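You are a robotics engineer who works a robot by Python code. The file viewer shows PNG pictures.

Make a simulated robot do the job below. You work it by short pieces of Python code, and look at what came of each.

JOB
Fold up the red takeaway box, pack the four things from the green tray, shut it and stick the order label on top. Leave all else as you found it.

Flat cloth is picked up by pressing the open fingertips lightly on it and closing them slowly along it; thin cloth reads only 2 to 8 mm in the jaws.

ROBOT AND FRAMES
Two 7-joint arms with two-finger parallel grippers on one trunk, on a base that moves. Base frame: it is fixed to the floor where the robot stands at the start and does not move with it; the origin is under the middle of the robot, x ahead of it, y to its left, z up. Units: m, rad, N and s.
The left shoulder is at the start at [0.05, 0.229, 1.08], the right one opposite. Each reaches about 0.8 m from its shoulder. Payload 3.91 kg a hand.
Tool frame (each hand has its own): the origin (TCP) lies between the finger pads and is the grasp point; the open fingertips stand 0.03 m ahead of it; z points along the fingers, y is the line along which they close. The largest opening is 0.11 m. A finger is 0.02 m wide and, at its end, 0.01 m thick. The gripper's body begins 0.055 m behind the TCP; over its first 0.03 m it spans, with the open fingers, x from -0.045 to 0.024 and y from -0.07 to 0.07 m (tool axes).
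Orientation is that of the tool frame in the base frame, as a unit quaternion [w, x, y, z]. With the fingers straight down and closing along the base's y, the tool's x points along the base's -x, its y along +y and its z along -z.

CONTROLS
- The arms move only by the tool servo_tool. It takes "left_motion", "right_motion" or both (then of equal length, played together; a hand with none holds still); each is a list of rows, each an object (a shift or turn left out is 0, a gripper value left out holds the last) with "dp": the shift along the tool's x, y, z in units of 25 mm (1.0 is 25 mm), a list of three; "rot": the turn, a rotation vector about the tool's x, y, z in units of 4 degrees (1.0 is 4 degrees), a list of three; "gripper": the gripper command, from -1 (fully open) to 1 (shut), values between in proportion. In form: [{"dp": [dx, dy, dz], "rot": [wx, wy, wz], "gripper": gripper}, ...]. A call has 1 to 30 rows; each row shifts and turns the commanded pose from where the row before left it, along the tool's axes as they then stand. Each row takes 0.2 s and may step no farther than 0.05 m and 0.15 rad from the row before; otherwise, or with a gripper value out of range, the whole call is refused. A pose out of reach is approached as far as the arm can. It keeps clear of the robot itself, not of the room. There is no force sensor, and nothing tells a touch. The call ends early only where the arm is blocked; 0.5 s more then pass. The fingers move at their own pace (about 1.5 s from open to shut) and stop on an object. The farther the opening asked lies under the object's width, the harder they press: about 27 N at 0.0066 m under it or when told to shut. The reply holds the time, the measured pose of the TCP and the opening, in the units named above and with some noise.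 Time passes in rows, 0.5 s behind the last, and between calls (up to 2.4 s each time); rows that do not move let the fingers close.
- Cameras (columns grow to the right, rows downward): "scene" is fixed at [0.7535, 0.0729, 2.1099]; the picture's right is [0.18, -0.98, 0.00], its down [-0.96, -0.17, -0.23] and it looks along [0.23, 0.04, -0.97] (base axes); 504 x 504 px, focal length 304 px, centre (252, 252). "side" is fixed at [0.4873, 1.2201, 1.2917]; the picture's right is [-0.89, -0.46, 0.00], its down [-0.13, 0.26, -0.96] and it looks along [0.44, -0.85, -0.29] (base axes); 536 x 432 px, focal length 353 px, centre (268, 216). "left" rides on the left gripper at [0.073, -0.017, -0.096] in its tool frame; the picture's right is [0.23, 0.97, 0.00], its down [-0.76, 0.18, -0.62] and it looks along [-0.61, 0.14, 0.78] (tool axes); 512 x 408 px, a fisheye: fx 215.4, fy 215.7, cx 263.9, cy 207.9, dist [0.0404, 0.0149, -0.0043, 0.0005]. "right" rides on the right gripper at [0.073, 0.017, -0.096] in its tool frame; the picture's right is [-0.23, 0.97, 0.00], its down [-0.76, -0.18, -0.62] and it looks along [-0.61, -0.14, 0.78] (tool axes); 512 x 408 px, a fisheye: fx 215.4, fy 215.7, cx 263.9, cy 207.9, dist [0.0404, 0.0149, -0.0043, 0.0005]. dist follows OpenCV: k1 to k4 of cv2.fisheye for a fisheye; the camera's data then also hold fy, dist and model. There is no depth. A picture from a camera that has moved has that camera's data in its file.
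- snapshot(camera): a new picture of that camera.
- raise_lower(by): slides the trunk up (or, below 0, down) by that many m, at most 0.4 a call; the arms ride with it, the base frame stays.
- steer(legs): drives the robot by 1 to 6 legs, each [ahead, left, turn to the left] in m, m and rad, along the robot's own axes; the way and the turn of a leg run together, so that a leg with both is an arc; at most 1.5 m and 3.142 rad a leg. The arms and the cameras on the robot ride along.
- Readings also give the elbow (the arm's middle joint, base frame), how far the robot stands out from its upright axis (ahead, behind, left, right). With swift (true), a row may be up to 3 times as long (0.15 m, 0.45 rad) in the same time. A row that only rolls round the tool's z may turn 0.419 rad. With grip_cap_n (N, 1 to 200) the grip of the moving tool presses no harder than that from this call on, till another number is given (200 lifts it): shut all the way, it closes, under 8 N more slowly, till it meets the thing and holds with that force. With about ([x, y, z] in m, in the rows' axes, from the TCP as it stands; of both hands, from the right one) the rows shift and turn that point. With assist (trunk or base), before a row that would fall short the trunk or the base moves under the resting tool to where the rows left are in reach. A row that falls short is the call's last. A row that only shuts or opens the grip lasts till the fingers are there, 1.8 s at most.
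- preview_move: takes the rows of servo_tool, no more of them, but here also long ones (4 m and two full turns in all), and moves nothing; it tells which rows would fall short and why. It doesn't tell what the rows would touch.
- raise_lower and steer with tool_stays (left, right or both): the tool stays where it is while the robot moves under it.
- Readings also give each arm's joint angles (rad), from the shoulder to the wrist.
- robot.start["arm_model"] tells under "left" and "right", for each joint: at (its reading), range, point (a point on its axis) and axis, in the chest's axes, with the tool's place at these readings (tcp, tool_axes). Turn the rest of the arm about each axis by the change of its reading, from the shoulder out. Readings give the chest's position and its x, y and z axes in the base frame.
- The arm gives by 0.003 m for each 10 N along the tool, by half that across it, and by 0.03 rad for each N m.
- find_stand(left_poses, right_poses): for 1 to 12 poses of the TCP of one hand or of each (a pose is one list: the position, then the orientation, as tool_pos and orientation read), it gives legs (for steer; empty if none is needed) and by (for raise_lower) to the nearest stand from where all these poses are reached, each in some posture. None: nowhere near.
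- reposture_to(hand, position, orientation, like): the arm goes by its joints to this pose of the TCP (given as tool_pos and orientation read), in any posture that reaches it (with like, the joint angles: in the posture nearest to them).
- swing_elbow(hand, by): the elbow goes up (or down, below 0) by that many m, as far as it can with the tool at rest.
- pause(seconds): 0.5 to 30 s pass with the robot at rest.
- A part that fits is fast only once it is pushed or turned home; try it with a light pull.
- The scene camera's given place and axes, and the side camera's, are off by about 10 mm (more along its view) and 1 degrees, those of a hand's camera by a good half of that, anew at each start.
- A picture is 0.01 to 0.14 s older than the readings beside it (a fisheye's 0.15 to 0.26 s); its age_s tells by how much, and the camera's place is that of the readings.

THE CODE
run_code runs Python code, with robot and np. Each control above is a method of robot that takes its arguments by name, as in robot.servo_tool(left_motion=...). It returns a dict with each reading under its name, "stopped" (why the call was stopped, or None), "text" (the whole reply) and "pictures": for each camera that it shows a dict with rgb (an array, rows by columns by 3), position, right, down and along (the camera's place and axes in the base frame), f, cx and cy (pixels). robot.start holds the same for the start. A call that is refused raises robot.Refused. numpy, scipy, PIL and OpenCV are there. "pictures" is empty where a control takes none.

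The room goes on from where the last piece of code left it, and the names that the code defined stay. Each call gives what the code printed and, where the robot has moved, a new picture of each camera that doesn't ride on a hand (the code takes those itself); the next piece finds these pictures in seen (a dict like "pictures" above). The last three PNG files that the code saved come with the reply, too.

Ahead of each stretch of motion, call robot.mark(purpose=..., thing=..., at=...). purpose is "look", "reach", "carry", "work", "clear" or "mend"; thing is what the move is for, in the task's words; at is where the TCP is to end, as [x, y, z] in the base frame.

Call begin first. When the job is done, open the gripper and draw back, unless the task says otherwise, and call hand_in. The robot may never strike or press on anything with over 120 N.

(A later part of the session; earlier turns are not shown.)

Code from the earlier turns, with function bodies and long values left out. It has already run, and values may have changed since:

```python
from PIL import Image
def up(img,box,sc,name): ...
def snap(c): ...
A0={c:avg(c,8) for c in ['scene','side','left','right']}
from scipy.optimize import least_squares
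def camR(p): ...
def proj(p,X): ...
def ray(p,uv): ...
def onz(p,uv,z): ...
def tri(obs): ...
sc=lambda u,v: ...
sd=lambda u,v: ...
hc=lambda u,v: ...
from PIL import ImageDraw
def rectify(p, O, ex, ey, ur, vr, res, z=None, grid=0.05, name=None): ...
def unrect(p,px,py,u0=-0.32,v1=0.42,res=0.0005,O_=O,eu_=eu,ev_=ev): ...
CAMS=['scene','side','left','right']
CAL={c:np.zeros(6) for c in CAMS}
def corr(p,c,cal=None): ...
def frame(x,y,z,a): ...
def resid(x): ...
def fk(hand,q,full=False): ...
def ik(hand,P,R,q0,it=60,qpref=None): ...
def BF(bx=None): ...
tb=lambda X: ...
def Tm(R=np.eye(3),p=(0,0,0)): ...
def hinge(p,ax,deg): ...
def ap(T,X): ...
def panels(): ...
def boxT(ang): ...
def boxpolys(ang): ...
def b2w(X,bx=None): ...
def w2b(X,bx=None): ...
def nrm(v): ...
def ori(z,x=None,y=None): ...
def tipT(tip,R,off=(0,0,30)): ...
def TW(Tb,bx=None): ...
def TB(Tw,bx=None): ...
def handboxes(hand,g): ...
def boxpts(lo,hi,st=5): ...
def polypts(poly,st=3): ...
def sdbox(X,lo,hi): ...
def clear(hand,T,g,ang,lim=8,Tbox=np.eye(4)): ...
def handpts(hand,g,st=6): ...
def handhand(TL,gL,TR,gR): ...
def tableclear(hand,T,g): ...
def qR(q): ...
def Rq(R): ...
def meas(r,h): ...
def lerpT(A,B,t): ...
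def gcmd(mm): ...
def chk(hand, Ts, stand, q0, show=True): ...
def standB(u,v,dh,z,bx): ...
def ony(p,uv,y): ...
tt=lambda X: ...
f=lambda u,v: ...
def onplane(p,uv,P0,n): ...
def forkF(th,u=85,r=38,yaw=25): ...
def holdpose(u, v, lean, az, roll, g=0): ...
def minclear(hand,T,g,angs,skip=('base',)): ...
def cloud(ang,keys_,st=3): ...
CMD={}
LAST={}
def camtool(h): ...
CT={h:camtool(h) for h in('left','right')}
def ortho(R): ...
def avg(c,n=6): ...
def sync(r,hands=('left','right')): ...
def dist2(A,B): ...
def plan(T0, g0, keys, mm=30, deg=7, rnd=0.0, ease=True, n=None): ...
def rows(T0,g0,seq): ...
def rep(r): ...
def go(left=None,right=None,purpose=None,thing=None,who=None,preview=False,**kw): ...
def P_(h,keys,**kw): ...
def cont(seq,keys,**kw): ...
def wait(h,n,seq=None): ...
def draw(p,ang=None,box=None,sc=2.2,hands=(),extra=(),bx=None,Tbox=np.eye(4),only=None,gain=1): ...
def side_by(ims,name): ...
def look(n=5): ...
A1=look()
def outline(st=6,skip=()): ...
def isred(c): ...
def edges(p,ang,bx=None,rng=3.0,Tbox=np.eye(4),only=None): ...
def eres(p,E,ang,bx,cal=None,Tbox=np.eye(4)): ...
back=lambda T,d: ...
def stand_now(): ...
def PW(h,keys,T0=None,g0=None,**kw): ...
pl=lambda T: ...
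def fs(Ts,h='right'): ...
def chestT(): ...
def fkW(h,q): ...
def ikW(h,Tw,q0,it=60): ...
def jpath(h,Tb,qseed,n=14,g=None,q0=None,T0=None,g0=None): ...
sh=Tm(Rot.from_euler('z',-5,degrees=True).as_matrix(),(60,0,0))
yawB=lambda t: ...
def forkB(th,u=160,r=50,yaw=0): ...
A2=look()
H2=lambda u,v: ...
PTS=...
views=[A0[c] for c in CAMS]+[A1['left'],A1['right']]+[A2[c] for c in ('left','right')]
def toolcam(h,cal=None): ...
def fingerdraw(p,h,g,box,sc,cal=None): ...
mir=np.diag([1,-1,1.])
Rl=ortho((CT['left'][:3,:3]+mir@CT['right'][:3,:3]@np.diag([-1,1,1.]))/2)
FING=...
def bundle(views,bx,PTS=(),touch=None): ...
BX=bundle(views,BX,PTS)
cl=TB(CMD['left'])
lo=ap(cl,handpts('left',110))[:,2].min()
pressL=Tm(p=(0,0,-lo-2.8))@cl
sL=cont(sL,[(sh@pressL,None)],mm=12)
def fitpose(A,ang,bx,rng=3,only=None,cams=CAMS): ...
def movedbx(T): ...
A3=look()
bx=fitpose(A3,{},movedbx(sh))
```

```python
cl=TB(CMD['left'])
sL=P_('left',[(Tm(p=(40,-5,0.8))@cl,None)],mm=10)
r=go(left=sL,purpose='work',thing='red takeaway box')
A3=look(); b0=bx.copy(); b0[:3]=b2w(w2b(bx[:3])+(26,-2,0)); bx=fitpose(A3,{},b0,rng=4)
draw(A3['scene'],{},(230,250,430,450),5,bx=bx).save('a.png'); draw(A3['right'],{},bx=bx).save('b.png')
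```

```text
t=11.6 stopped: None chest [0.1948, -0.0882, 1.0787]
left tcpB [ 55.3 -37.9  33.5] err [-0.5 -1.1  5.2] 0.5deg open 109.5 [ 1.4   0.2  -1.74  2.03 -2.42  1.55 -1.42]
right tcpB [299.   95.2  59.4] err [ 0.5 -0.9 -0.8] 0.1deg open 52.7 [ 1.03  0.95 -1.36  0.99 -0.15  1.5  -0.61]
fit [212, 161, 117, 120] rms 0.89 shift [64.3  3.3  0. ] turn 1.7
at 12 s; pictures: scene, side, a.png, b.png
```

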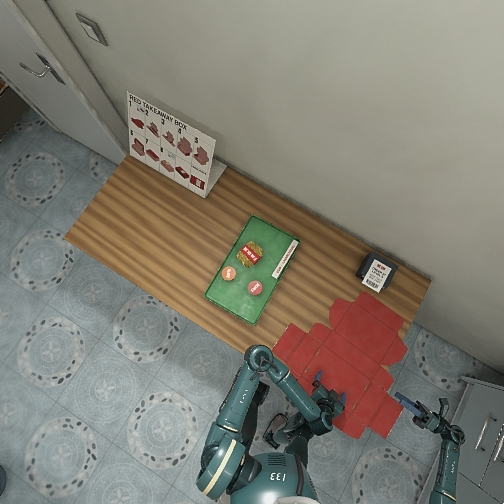

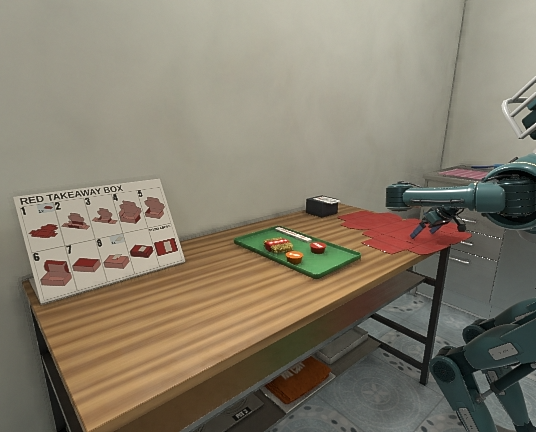

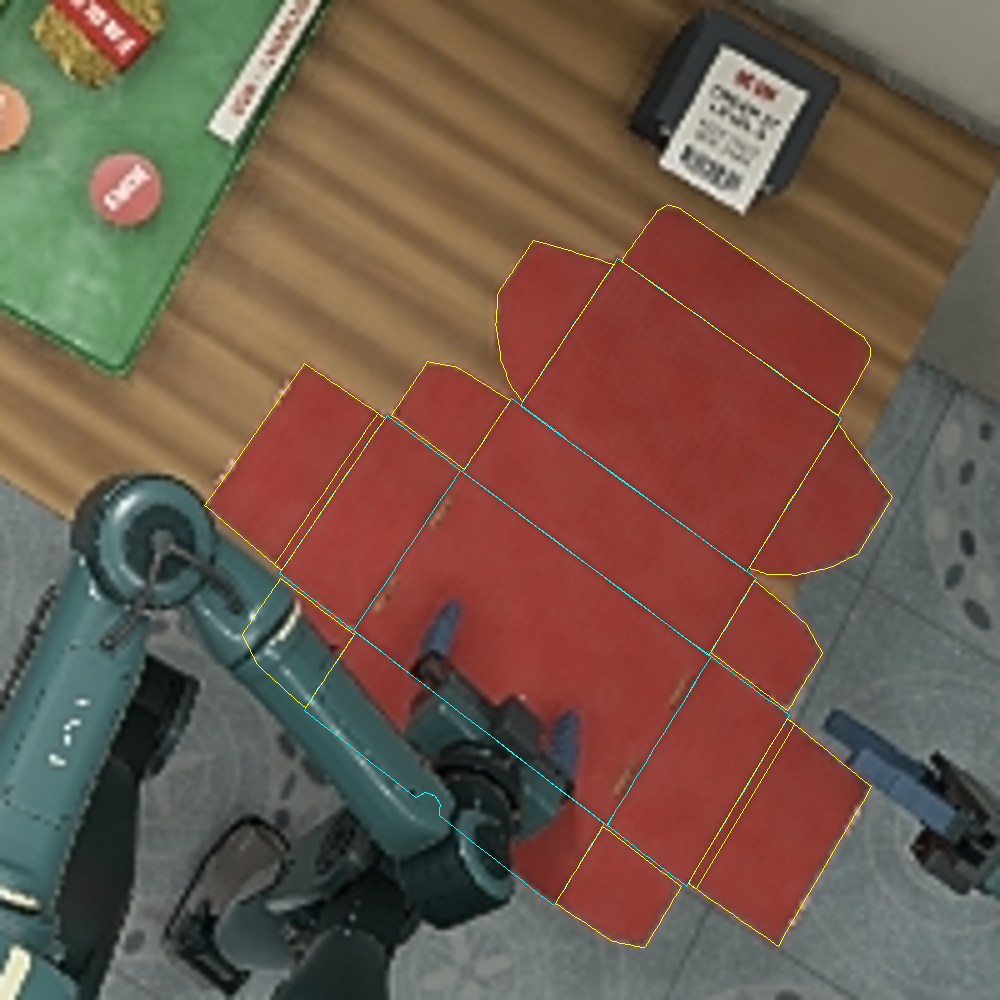

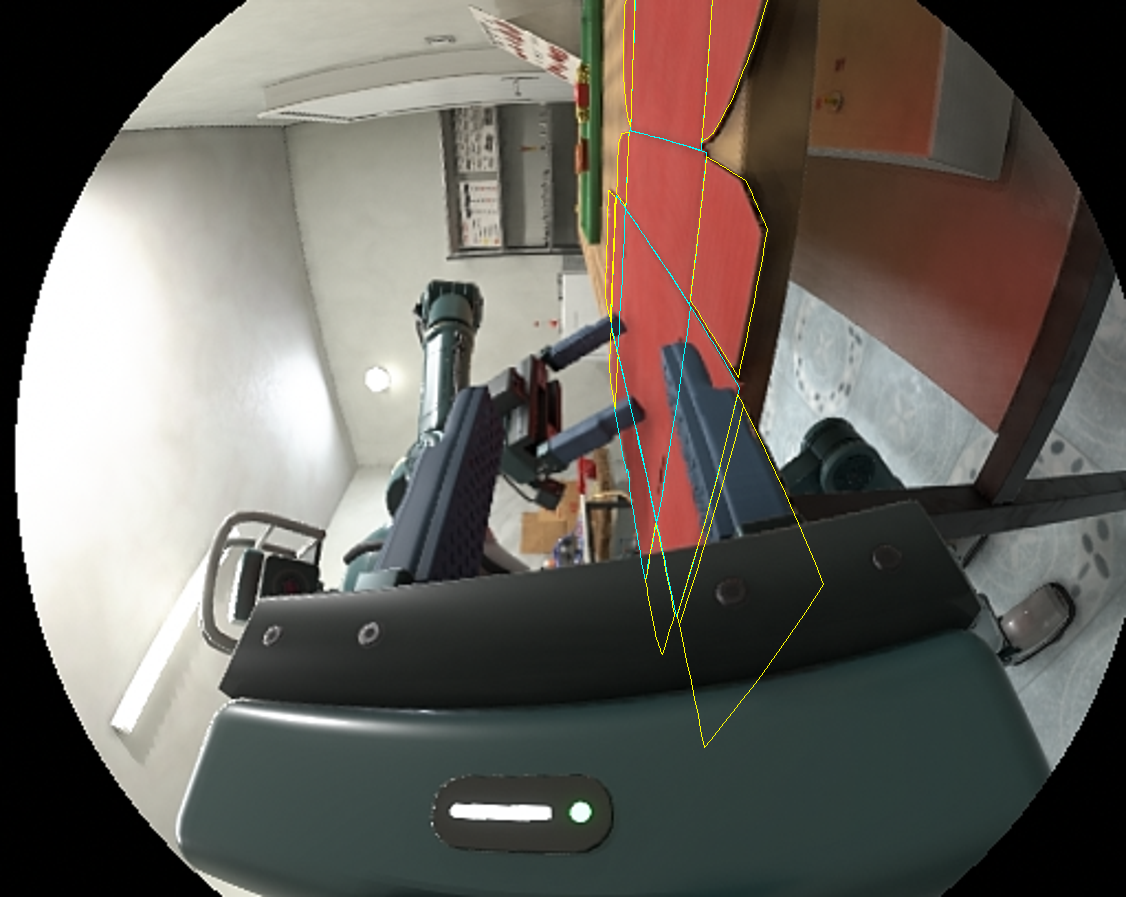

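```python
r=LAST['r']; print(r['text'])
for p in (A2['left'],A3['left']):
    T=Tm(camR(p),p['position'])@np.linalg.inv(CT['left']); print('from picture',T[:3,3], ap(TB(T),[[10,55,30],[10,-55,30]])[:,2])
print(ap(TB(meas(r,'left')),[[10,55,30],[10,-55,30]])[:,2], ap(TB(CMD['left']),[[10,55,30],[10,-55,30]])[:,2])
BX=bx.copy(); BX1=bx.copy()
preB=back(forkB(0),42)
for t in (0,30,60,90,110,130):
    T=forkB(t,yaw=yawB(t)); print(t,clear('right',T,8,{'B':t},lim=20),tableclear('right',T,8),handhand(TB(CMD['left']),110,T,8),clear('left',TB(CMD['left']),110,{'B':t},lim=20))
p2=preB.copy(); p2[:3,3]+=(10,3,32)
sR=P_('right',[(p2,46),(preB,40),(forkB(0),40)],mm=20,rnd=0.6)
print([(np.round(TB(T)[:3,3]).tolist(),clear('right',TB(T),g,{},lim=16),tableclear('right',TB(T),g)) for T,g in sR])
full=cont(sR,[(forkB(t,yaw=yawB(t)),None) for t in range(10,131,10)],mm=40,deg=8)
r=go(right=full,preview=True)
```

```text
time_s: 11.6
left_tool_pos: [0.5448, -0.2759, 0.8348]
left_orientation: [0.292, 0.269, 0.914, -0.086]
left_opening: 0.1095
left_joint angles: [1.405, 0.202, -1.742, 2.033, -2.424, 1.548, -1.417]
left_elbow: [0.6235, 0.0235, 1.0223]
right_tool_pos: [0.5469, -0.5536, 0.8607]
right_orientation: [-0.652, 0.719, -0.069, 0.228]
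right_opening: 0.0527
right_joint angles: [1.026, 0.951, -1.363, 0.99, -0.15, 1.496, -0.609]
right_elbow: [0.216, -0.6118, 0.9791]
left joints allow a turn about the tool's z of: [2.269, -4.887]
trunk travel left (down, up): [-0.3, 0.203]
robot x, y, heading: [0.196, -0.091, -0.396]
stands out: [0.602, 0.295, 0.333, 0.534]
chest position: [0.1948, -0.0882, 1.0787]
chest axes: [[0.922, -0.3872, 0.0007], [0.3872, 0.922, -0.0005], [-0.0004, 0.0007, 1.0]]
from picture [ 0.5924 -0.1935  0.8352] [3.5288 3.7033]
from picture [ 0.5441 -0.2768  0.8333] [1.7024 1.8568]
[3.2531 3.2654] [-2. -2.]
0 {'eBR': 'f-:3', 'iR': 'mot:11'} 4.4 173 {'base': 'f+:-1'}
30 {'eBR': 'f-:3', 'iR': 'mot:15'} 10.1 165 {'base': 'f+:-1'}
60 {'eBR': 'f-:3'} 29.6 154 {'base': 'f+:-1'}
90 {'eBR': 'f-:3'} 42.6 139 {'base': 'f+:-1'}
110 {'eBR': 'f-:3'} 35.7 125 {'base': 'f+:-1'}
130 {'eBR': 'f-:3', 'iR': 'body:12'} 24.8 113 {'base': 'f+:-1', 'lid': 'mot:16', 'tuck': 'wr:10'}
[([238.0, 93.0, 55.0], {}, np.float64(54.1)), ([239.0, 107.0, 46.0], {}, np.float64(54.1)), ([241.0, 123.0, 35.0], {}, np.float64(55.2)), ([238.0, 129.0, 20.0], {}, np.float64(52.8)), ([231.0, 127.0, 3.0], {}, np.float64(44.8)), ([214.0, 127.0, -1.0], {'iR': 'mot:13'}, np.float64(28.1)), ([198.0, 127.0, -1.0], {'iR': 'mot:11'}, np.float64(12.3)), ([190.0, 127.0, -1.0], {'iR': 'mot:11'}, np.float64(4.4))]
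27 rows; every row is in reach
at 12 s; pictures: scene, side
```

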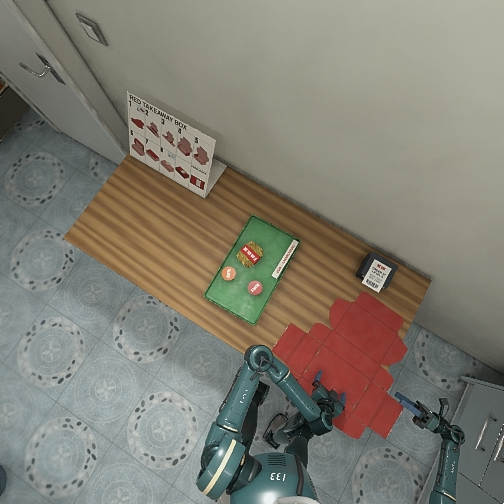

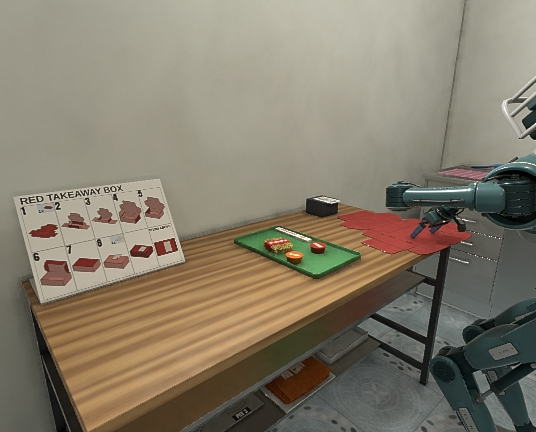

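```python
def forkB(th,u=163,r=50,yaw=0):
    R=ori((-np.cos(np.radians(yaw)),-np.sin(np.radians(yaw)),0),y=(0,0,-1))
    return hinge((0,77.1,0),(1,0,0),th)@tipT((u,77.1+r,-0.3),R)
preB=back(forkB(0),40); p2=preB.copy(); p2[:3,3]+=(10,3,32)
sR=P_('right',[(p2,46),(preB,36),(forkB(0),22)],mm=18,rnd=0.6)
r=go(right=sR,purpose='reach',thing='red takeaway box')
A4=look(); draw(A4['right'],{}).save('a.png'); draw(A4['right'],None,(200,80,360,260),6).save('b.png')
```

```text
t=14.6 stopped: None chest [0.1941, -0.0887, 1.0792]
left tcpB [ -9.8 -40.9  33.4] err [-0.1 -1.1  5.1] 0.5deg open 109.7 [ 1.4   0.2  -1.74  2.03 -2.43  1.55 -1.42]
right tcpB [192.5 124.9   0.2] err [-0.5 -2.2  0.5] 0.3deg open 21.5 [ 1.    0.61 -1.41  0.52 -0.11  1.62 -0.48]
at 15 s; pictures: scene, side, a.png, b.png
```

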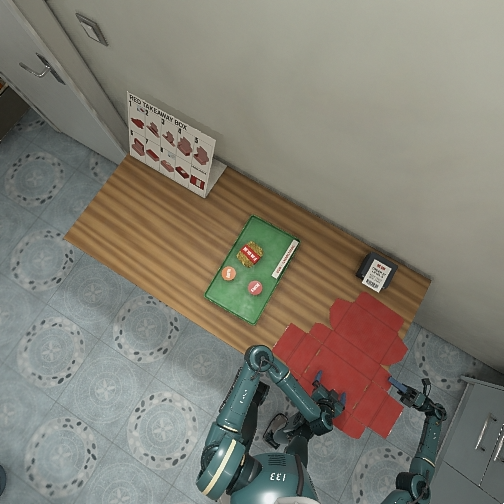

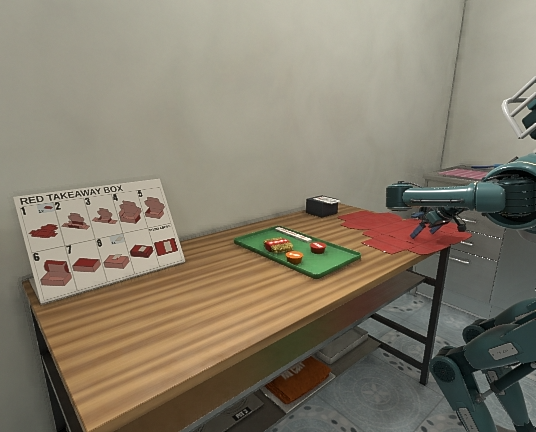

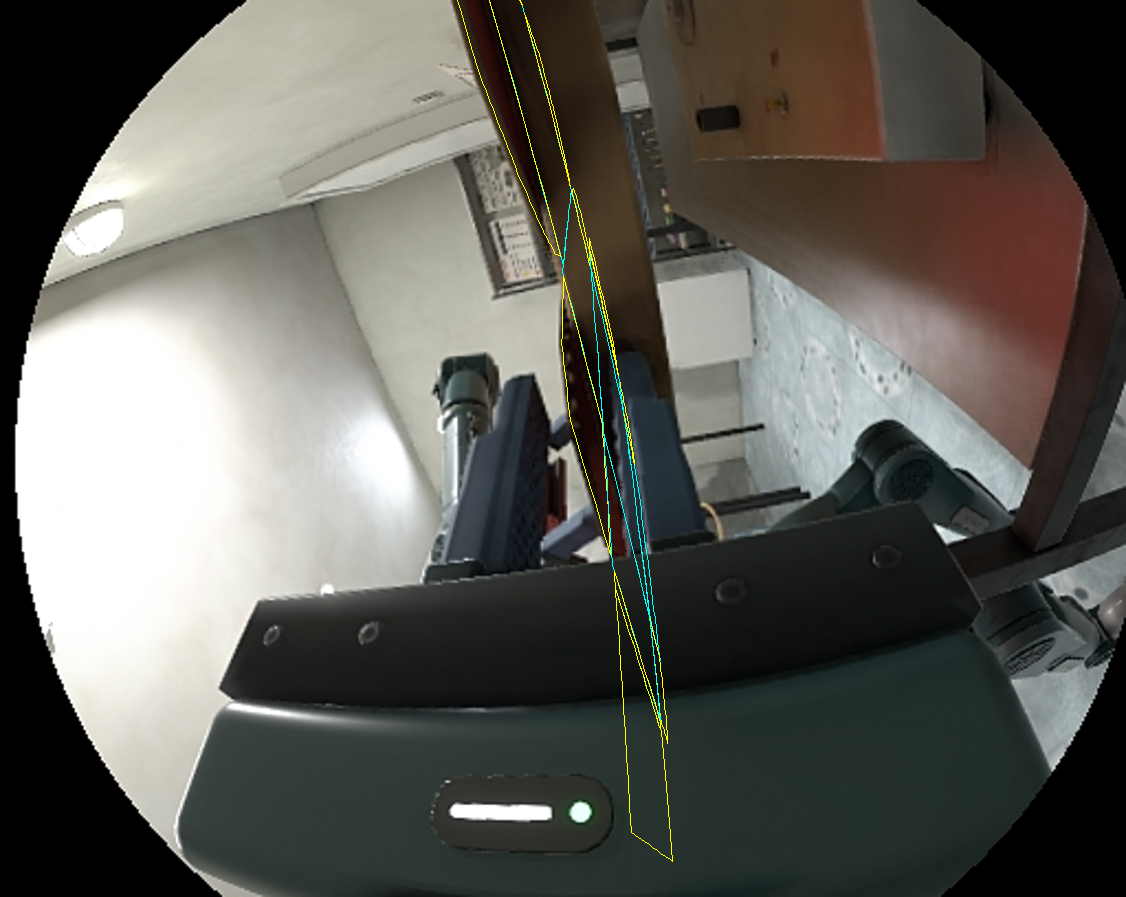

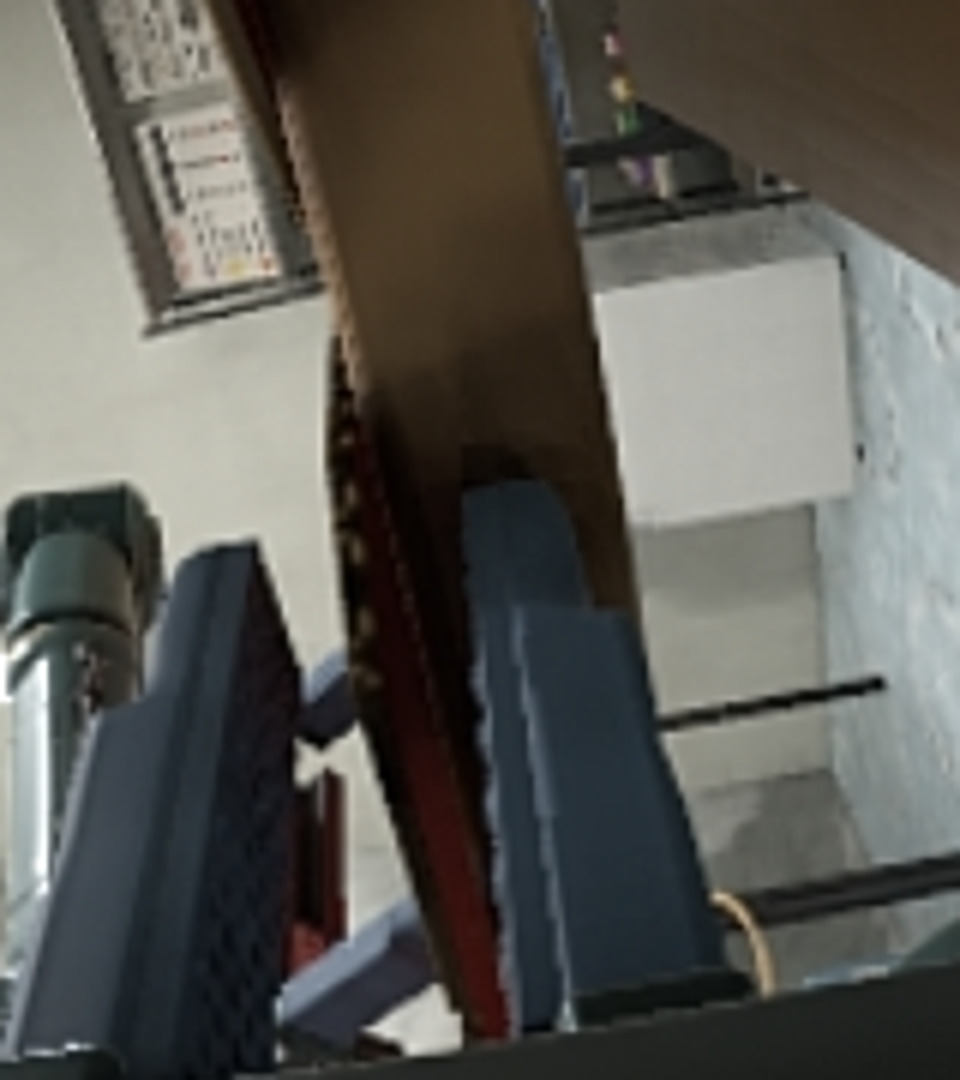

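```python
sR=P_('right',[(forkB(0),5)],n=3,ease=False)
sR=cont(sR,[(forkB(t,yaw=yawB(t)),None) for t in range(5,96,5)],mm=20,deg=6)
r=go(right=sR,purpose='work',thing='red takeaway box')
A5=look(); ang={'B':95}
draw(A5['right'],ang).save('a.png'); draw(A5['left'],ang).save('b.png')
side_by([draw(A5['scene'],ang,(260,290,430,450),4),draw(A5['side'],ang,(330,130,500,290),4)],'c.png')
```

```text
t=20.6 stopped: None chest [0.1942, -0.089, 1.0787]
left tcpB [ -8.3 -41.3  31.6] err [ 1.4 -1.5  3.3] 0.5deg open 109.8 [ 1.41  0.2  -1.74  2.04 -2.42  1.55 -1.42]
right tcpB [190.2  71.4  63.2] err [ 0.2 -0.5  0.4] 0.4deg open 3.8 [ 1.07  1.09 -1.28  1.45 -0.62  1.08 -1.65]
at 21 s; pictures: scene, side, a.png, b.png, c.png
```

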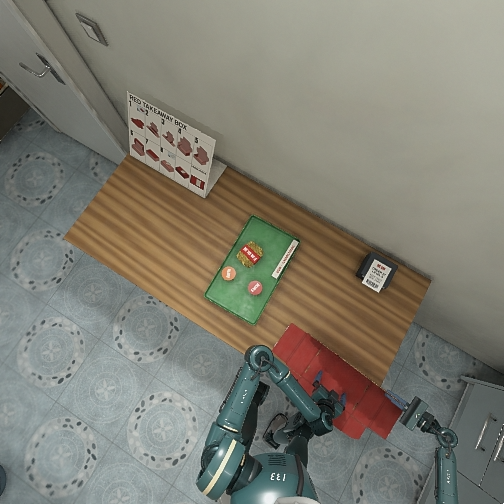

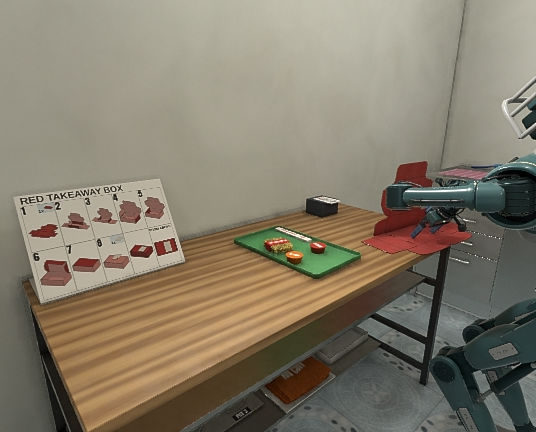

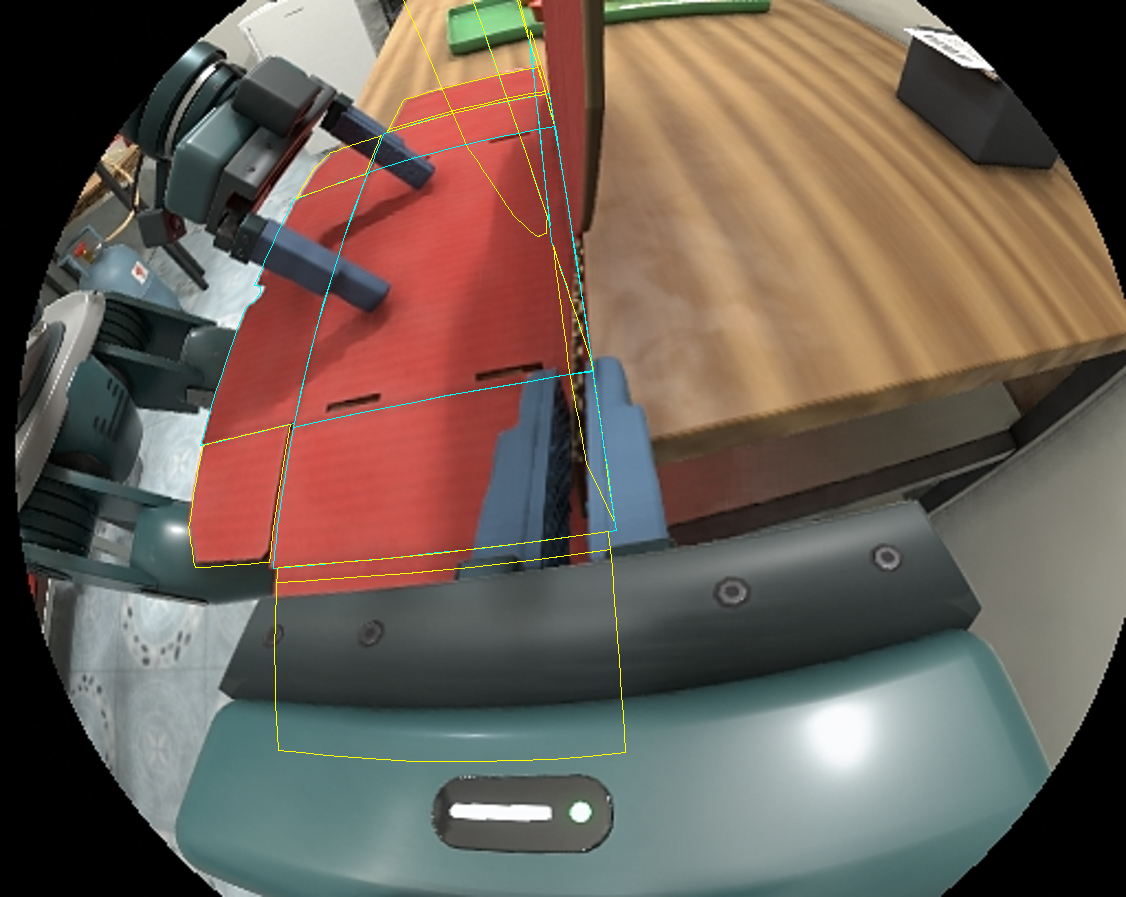

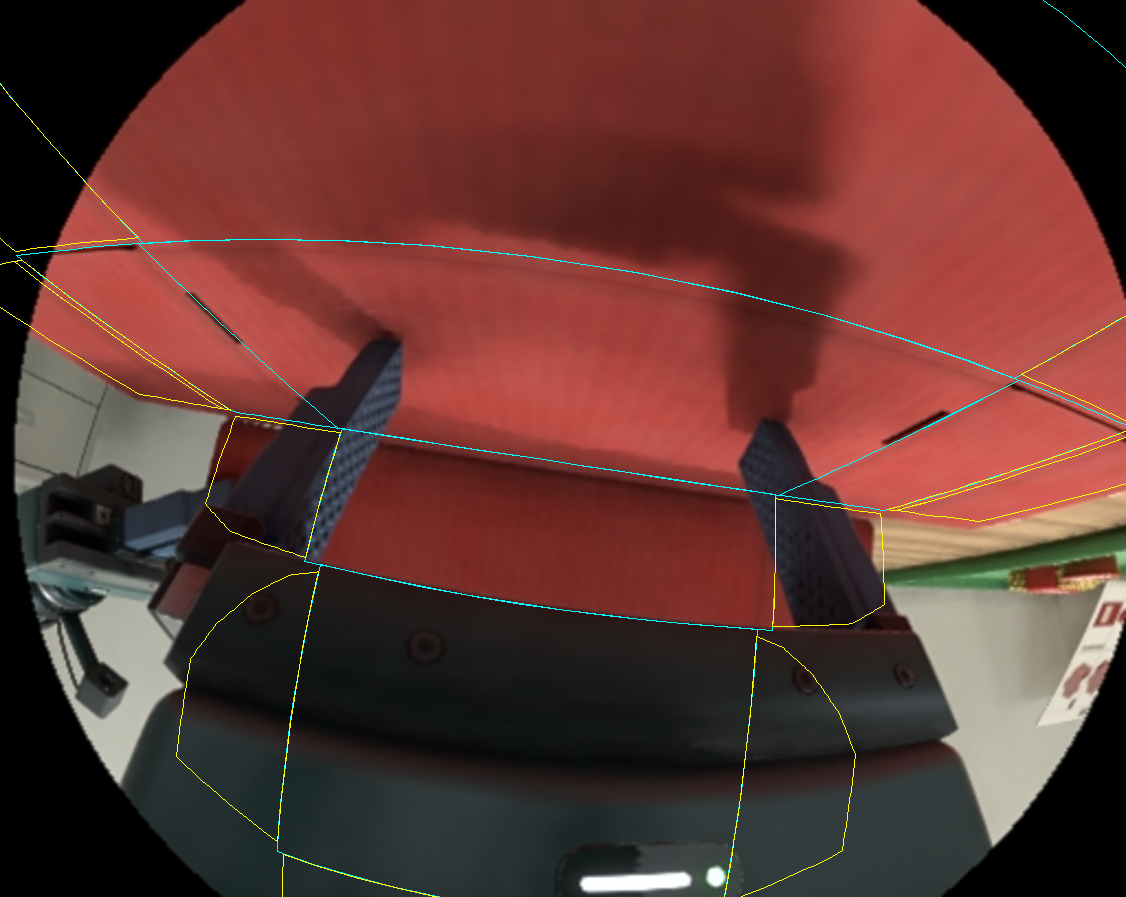

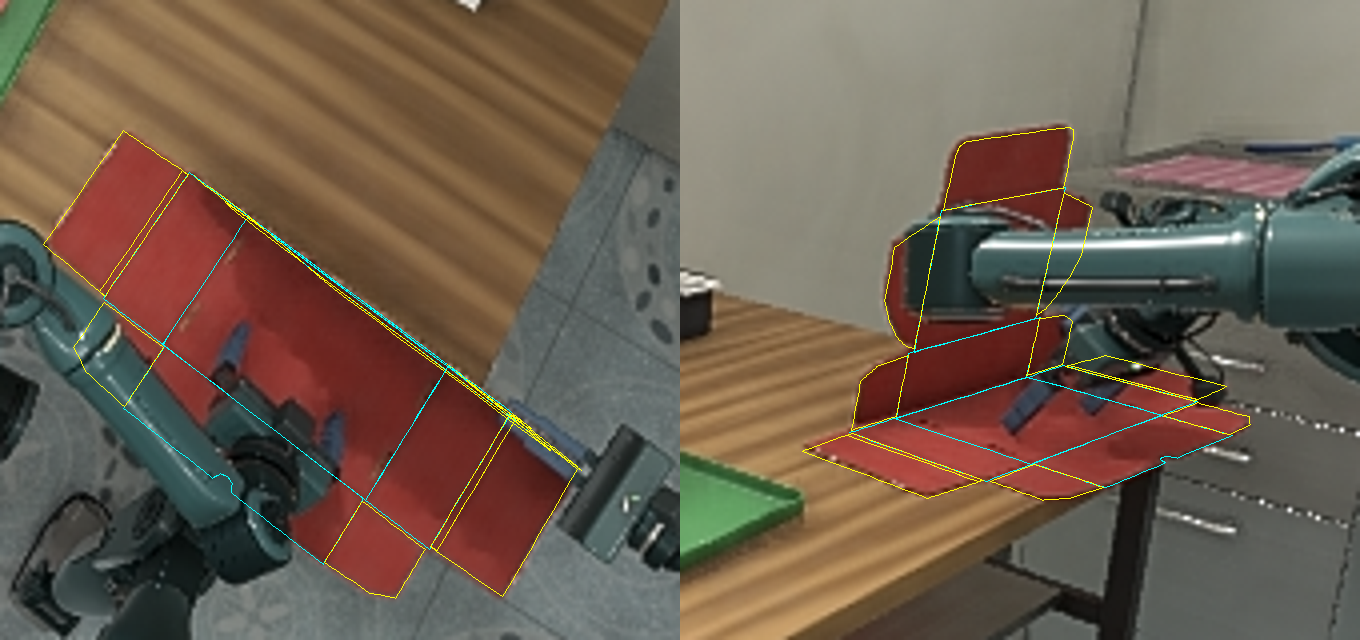

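```python
def fitang(A,ang,free,cams=CAMS,bx=None,rng=4,only=None,pose=False,prior=10):
    ang=dict(ang); bx=(BX if bx is None else bx).copy(); a0=np.array([ang.get(k,0) for k in free],float)
    bias=dict(scene=0.05,side=0.37,left=0.25,right=0.35)
    for it in range(4):
        EE=[edges(A[c],ang,bx,rng=rng if it<2 else 2.5,only=only) for c in cams]
        def f(x):
            a_=dict(ang); a_.update(zip(free,x[:len(free)])); b=bx.copy()
            if pose: b[[0,1,3]]+=x[len(free):]/1000
            return np.concatenate([eres(A[c],E,a_,b)+bias[c] for c,E in zip(cams,EE)]+[(x[:len(free)]-a0)/prior,x[len(free):]/20])
        S=least_squares(f,np.r_[[ang.get(k,0) for k in free],np.zeros(3 if pose else 0)],loss='soft_l1',f_scale=0.5,diff_step=None)
        ang.update(zip(free,np.round(S.x[:len(free)],1).tolist()))
        if pose: bx[[0,1,3]]+=S.x[len(free):]/1000
    print('fit',[len(e) for e in EE],'rms %.2f'%np.sqrt(np.mean(S.fun**2)),ang,('shift %s turn %.1f'%(np.round(w2b(bx[:3]),1),np.degrees(bx[3]-BX[3]))) if pose else '')
    return (ang,bx) if pose else ang
a5=fitang(A5,{'B':91},['B','lid'],cams=['side','right'],only=['lid','tuck','dL','dR','eBL'])
sR=P_('right',[(TB(CMD['right']),72)],ease=False,n=6)
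r=go(right=sR,purpose='work',thing='red takeaway box')
A6=look(); ang={'B':70}
draw(A6['right'],ang).save('a.png')
side_by([draw(A6['scene'],ang,(260,290,430,450),4),draw(A6['side'],ang,(330,130,500,290),4)],'c.png')
```

```text
fit [98, 12] rms 1.26 {'B': 85.6, 'lid': 11.5} 
t=24.1 stopped: None chest [0.1941, -0.0888, 1.0787]
left tcpB [ -8.6 -41.   31.7] err [ 1.  -1.2  3.4] 0.5deg open 109.8 [ 1.4   0.2  -1.74  2.03 -2.42  1.54 -1.42]
right tcpB [191.   70.4  64.3] err [ 1.  -1.5  1.5] 0.2deg open 72.7 [ 1.06  1.09 -1.28  1.45 -0.61  1.08 -1.65]
at 24 s; pictures: scene, side, a.png, c.png
```

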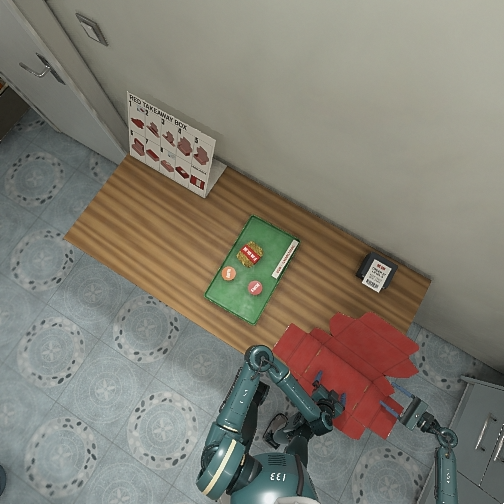

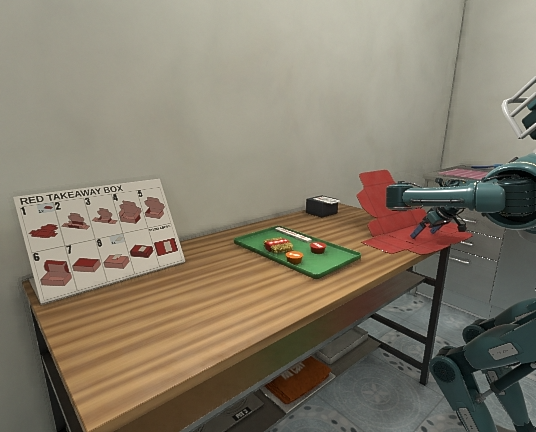

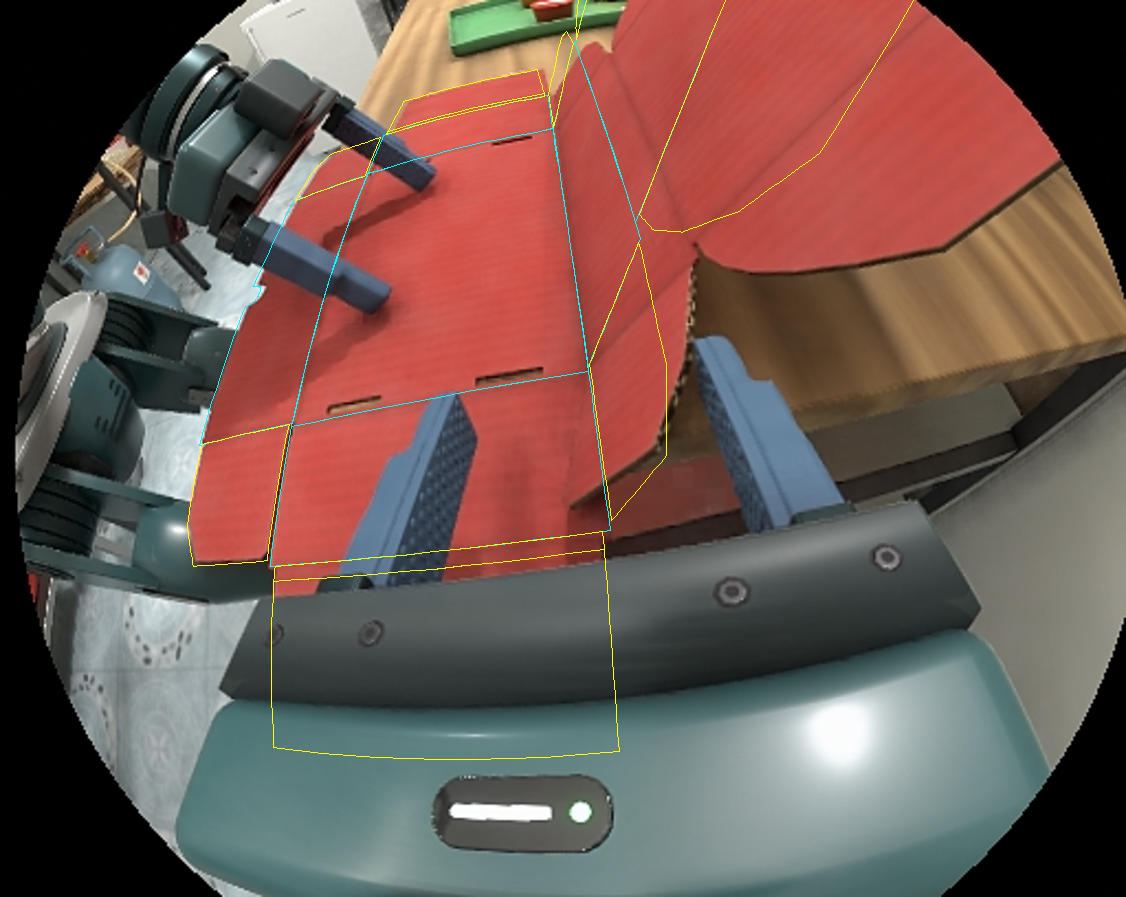

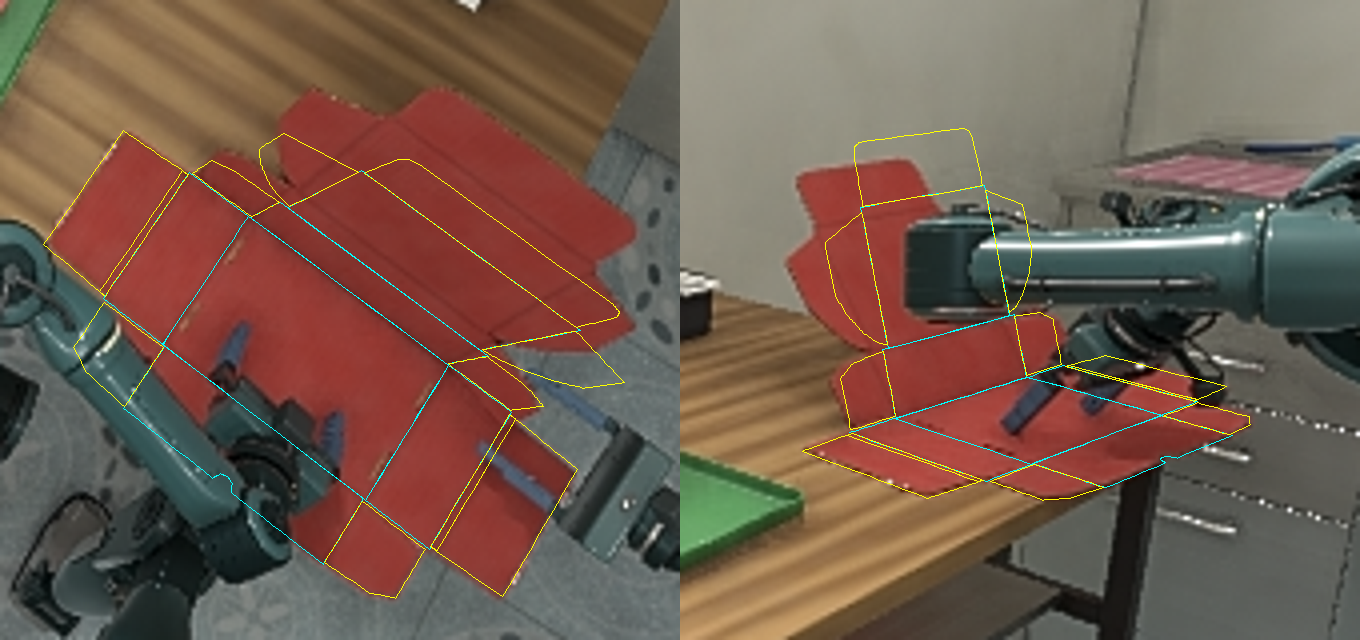

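```python
a6=fitang(A6,{'B':52,'eBR':12},['B','lid','tuck','eBR','dR','dL','eBL'],cams=['side','right','scene'],only=['lid','tuck','dL','dR','eBL','eBR'],rng=5)
a6=fitang(A6,a6,['B','lid','tuck','eBR','dR','dL','eBL'],cams=['side','right','scene'],only=['lid','tuck','dL','dR','eBL','eBR'],rng=4)
a5=fitang(A5,{'B':89,'lid':3},['B','lid','tuck'],cams=['side'],only=['lid','tuck','dL','dR','eBL'])
draw(A6['right'],a6).save('a.png')
side_by([draw(A6['scene'],a6,(260,290,430,450),4),draw(A6['side'],a6,(330,130,500,290),4)],'c.png')
draw(A5['right'],{'B':89,'eBR':5}).save('b.png')
print(clear('right',TB(CMD['right']),72,a6,lim=20))
```

```text
fit [105, 30, 128] rms 0.89 {'B': 53.4, 'eBR': 18.2, 'lid': -0.8, 'tuck': -1.7, 'dR': -2.4, 'dL': 1.5, 'eBL': -3.8} 
fit [104, 29, 130] rms 0.87 {'B': 53.0, 'eBR': 19.5, 'lid': -0.2, 'tuck': -2.0, 'dR': -2.1, 'dL': 1.7, 'eBL': -3.7} 
fit [91] rms 0.72 {'B': 95.8, 'lid': -1.4, 'tuck': -5.0} 
{'eBR': 'f+:2'}
at 24 s; pictures: a.png, c.png, b.png
```

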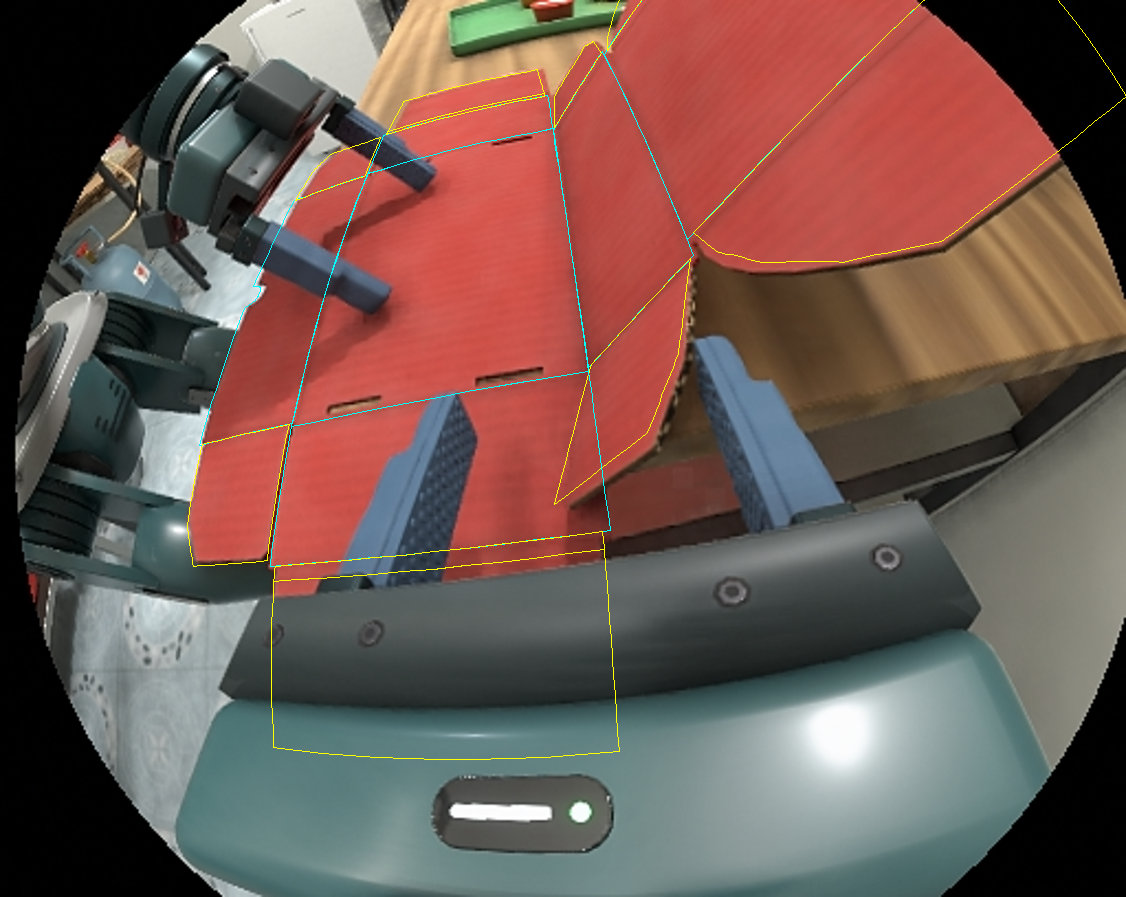

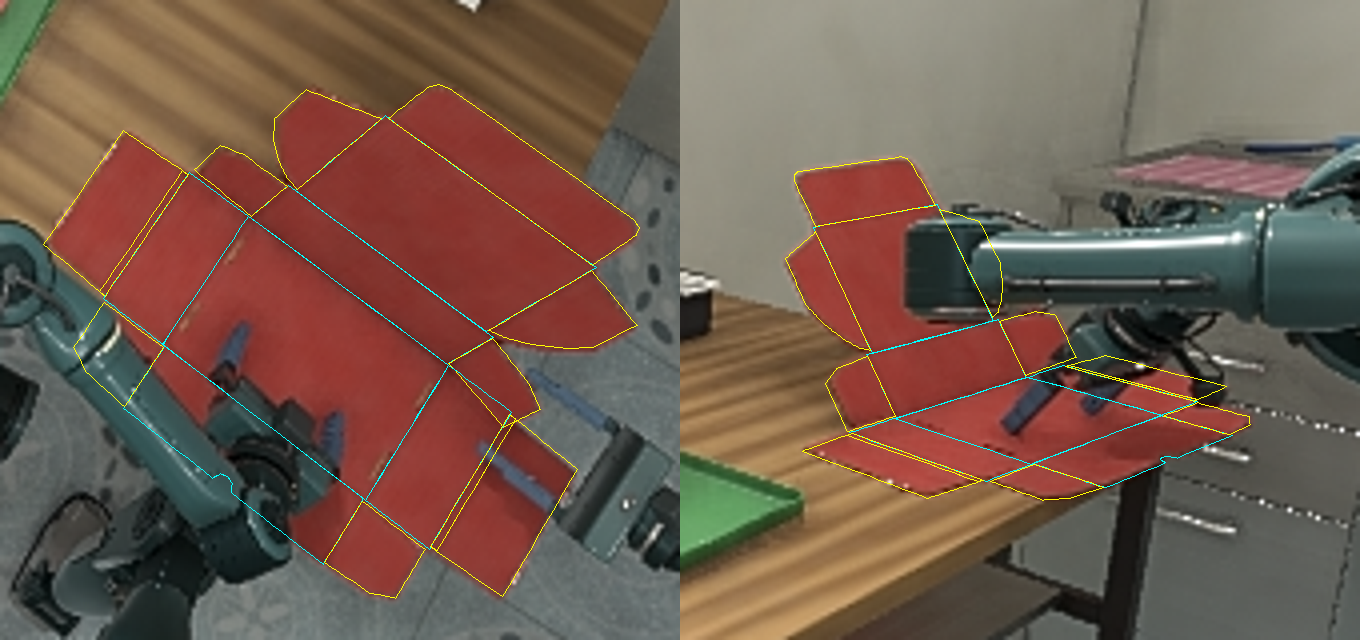

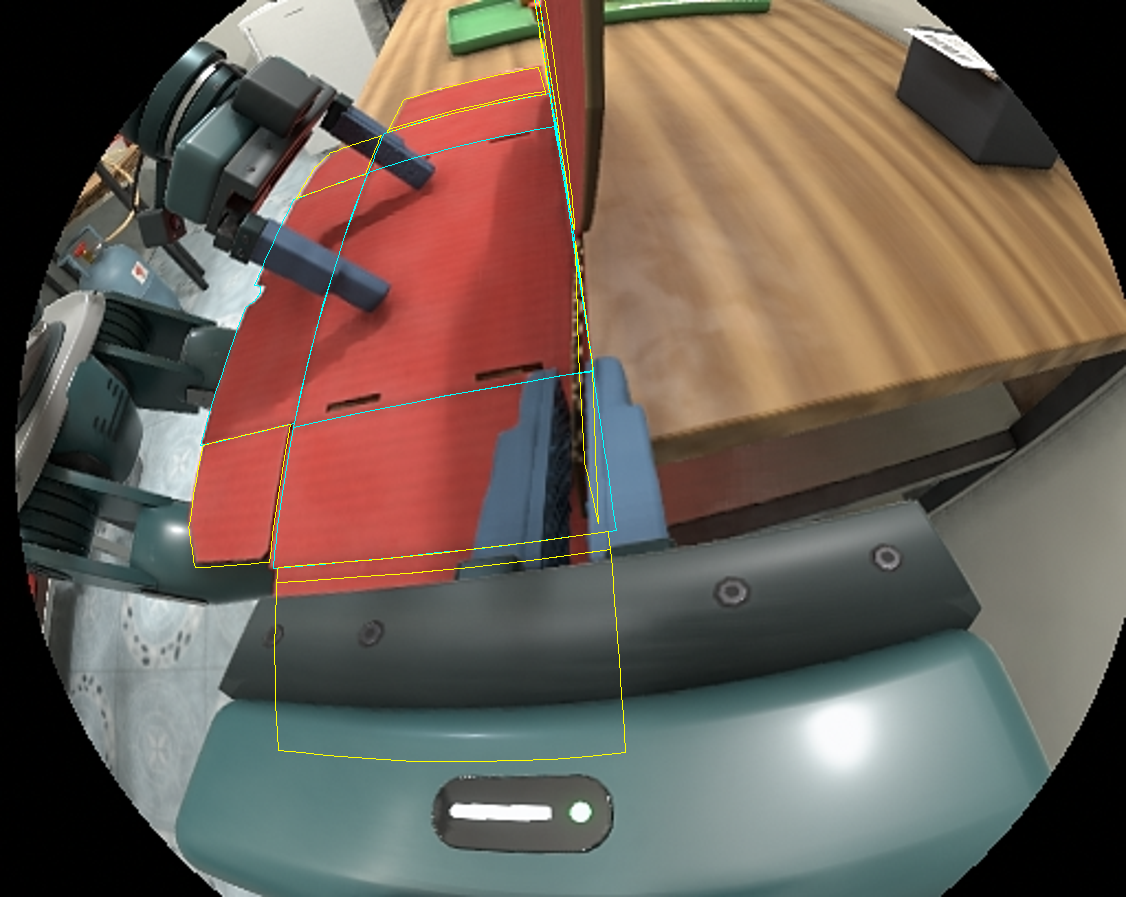

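```python
yawB=lambda t:np.interp(t,[0,30,90,130,150],[0,3,25,32,36])
sR=P_('right',[(forkB(95,yaw=yawB(95)),4.5)],ease=False,n=7)
sR=cont(sR,[(forkB(t,yaw=yawB(t)),None) for t in list(range(100,131,5))+[133]],mm=20,deg=5)
r=go(right=sR,purpose='work',thing='red takeaway box')
def look(n=4):
    for i in range(2): snap('scene')
    return {c:avg(c,n) for c in CAMS}
A7=look(); ang={'B':127,'eBR':6}
draw(A7['right'],ang).save('a.png')
side_by([draw(A7['scene'],ang,(260,290,430,450),4),draw(A7['side'],ang,(330,130,500,290),4)],'c.png')
draw(A6['right'],None,(270,120,370,240),8).save('b.png')
```

```text
t=29.4 stopped: None chest [0.1937, -0.0888, 1.0788]
left tcpB [ -7.7 -42.   34. ] err [ 2.  -2.2  5.7] 0.9deg open 109.2 [ 1.4   0.21 -1.74  2.04 -2.43  1.54 -1.42]
right tcpB [192.9  32.3  50.1] err [4.7 0.1 1.5] 0.7deg open 6.6 [ 0.74  1.33 -1.13  1.86 -0.58  0.53 -2.31]
at 29 s; pictures: scene, side, a.png, c.png, b.png
```

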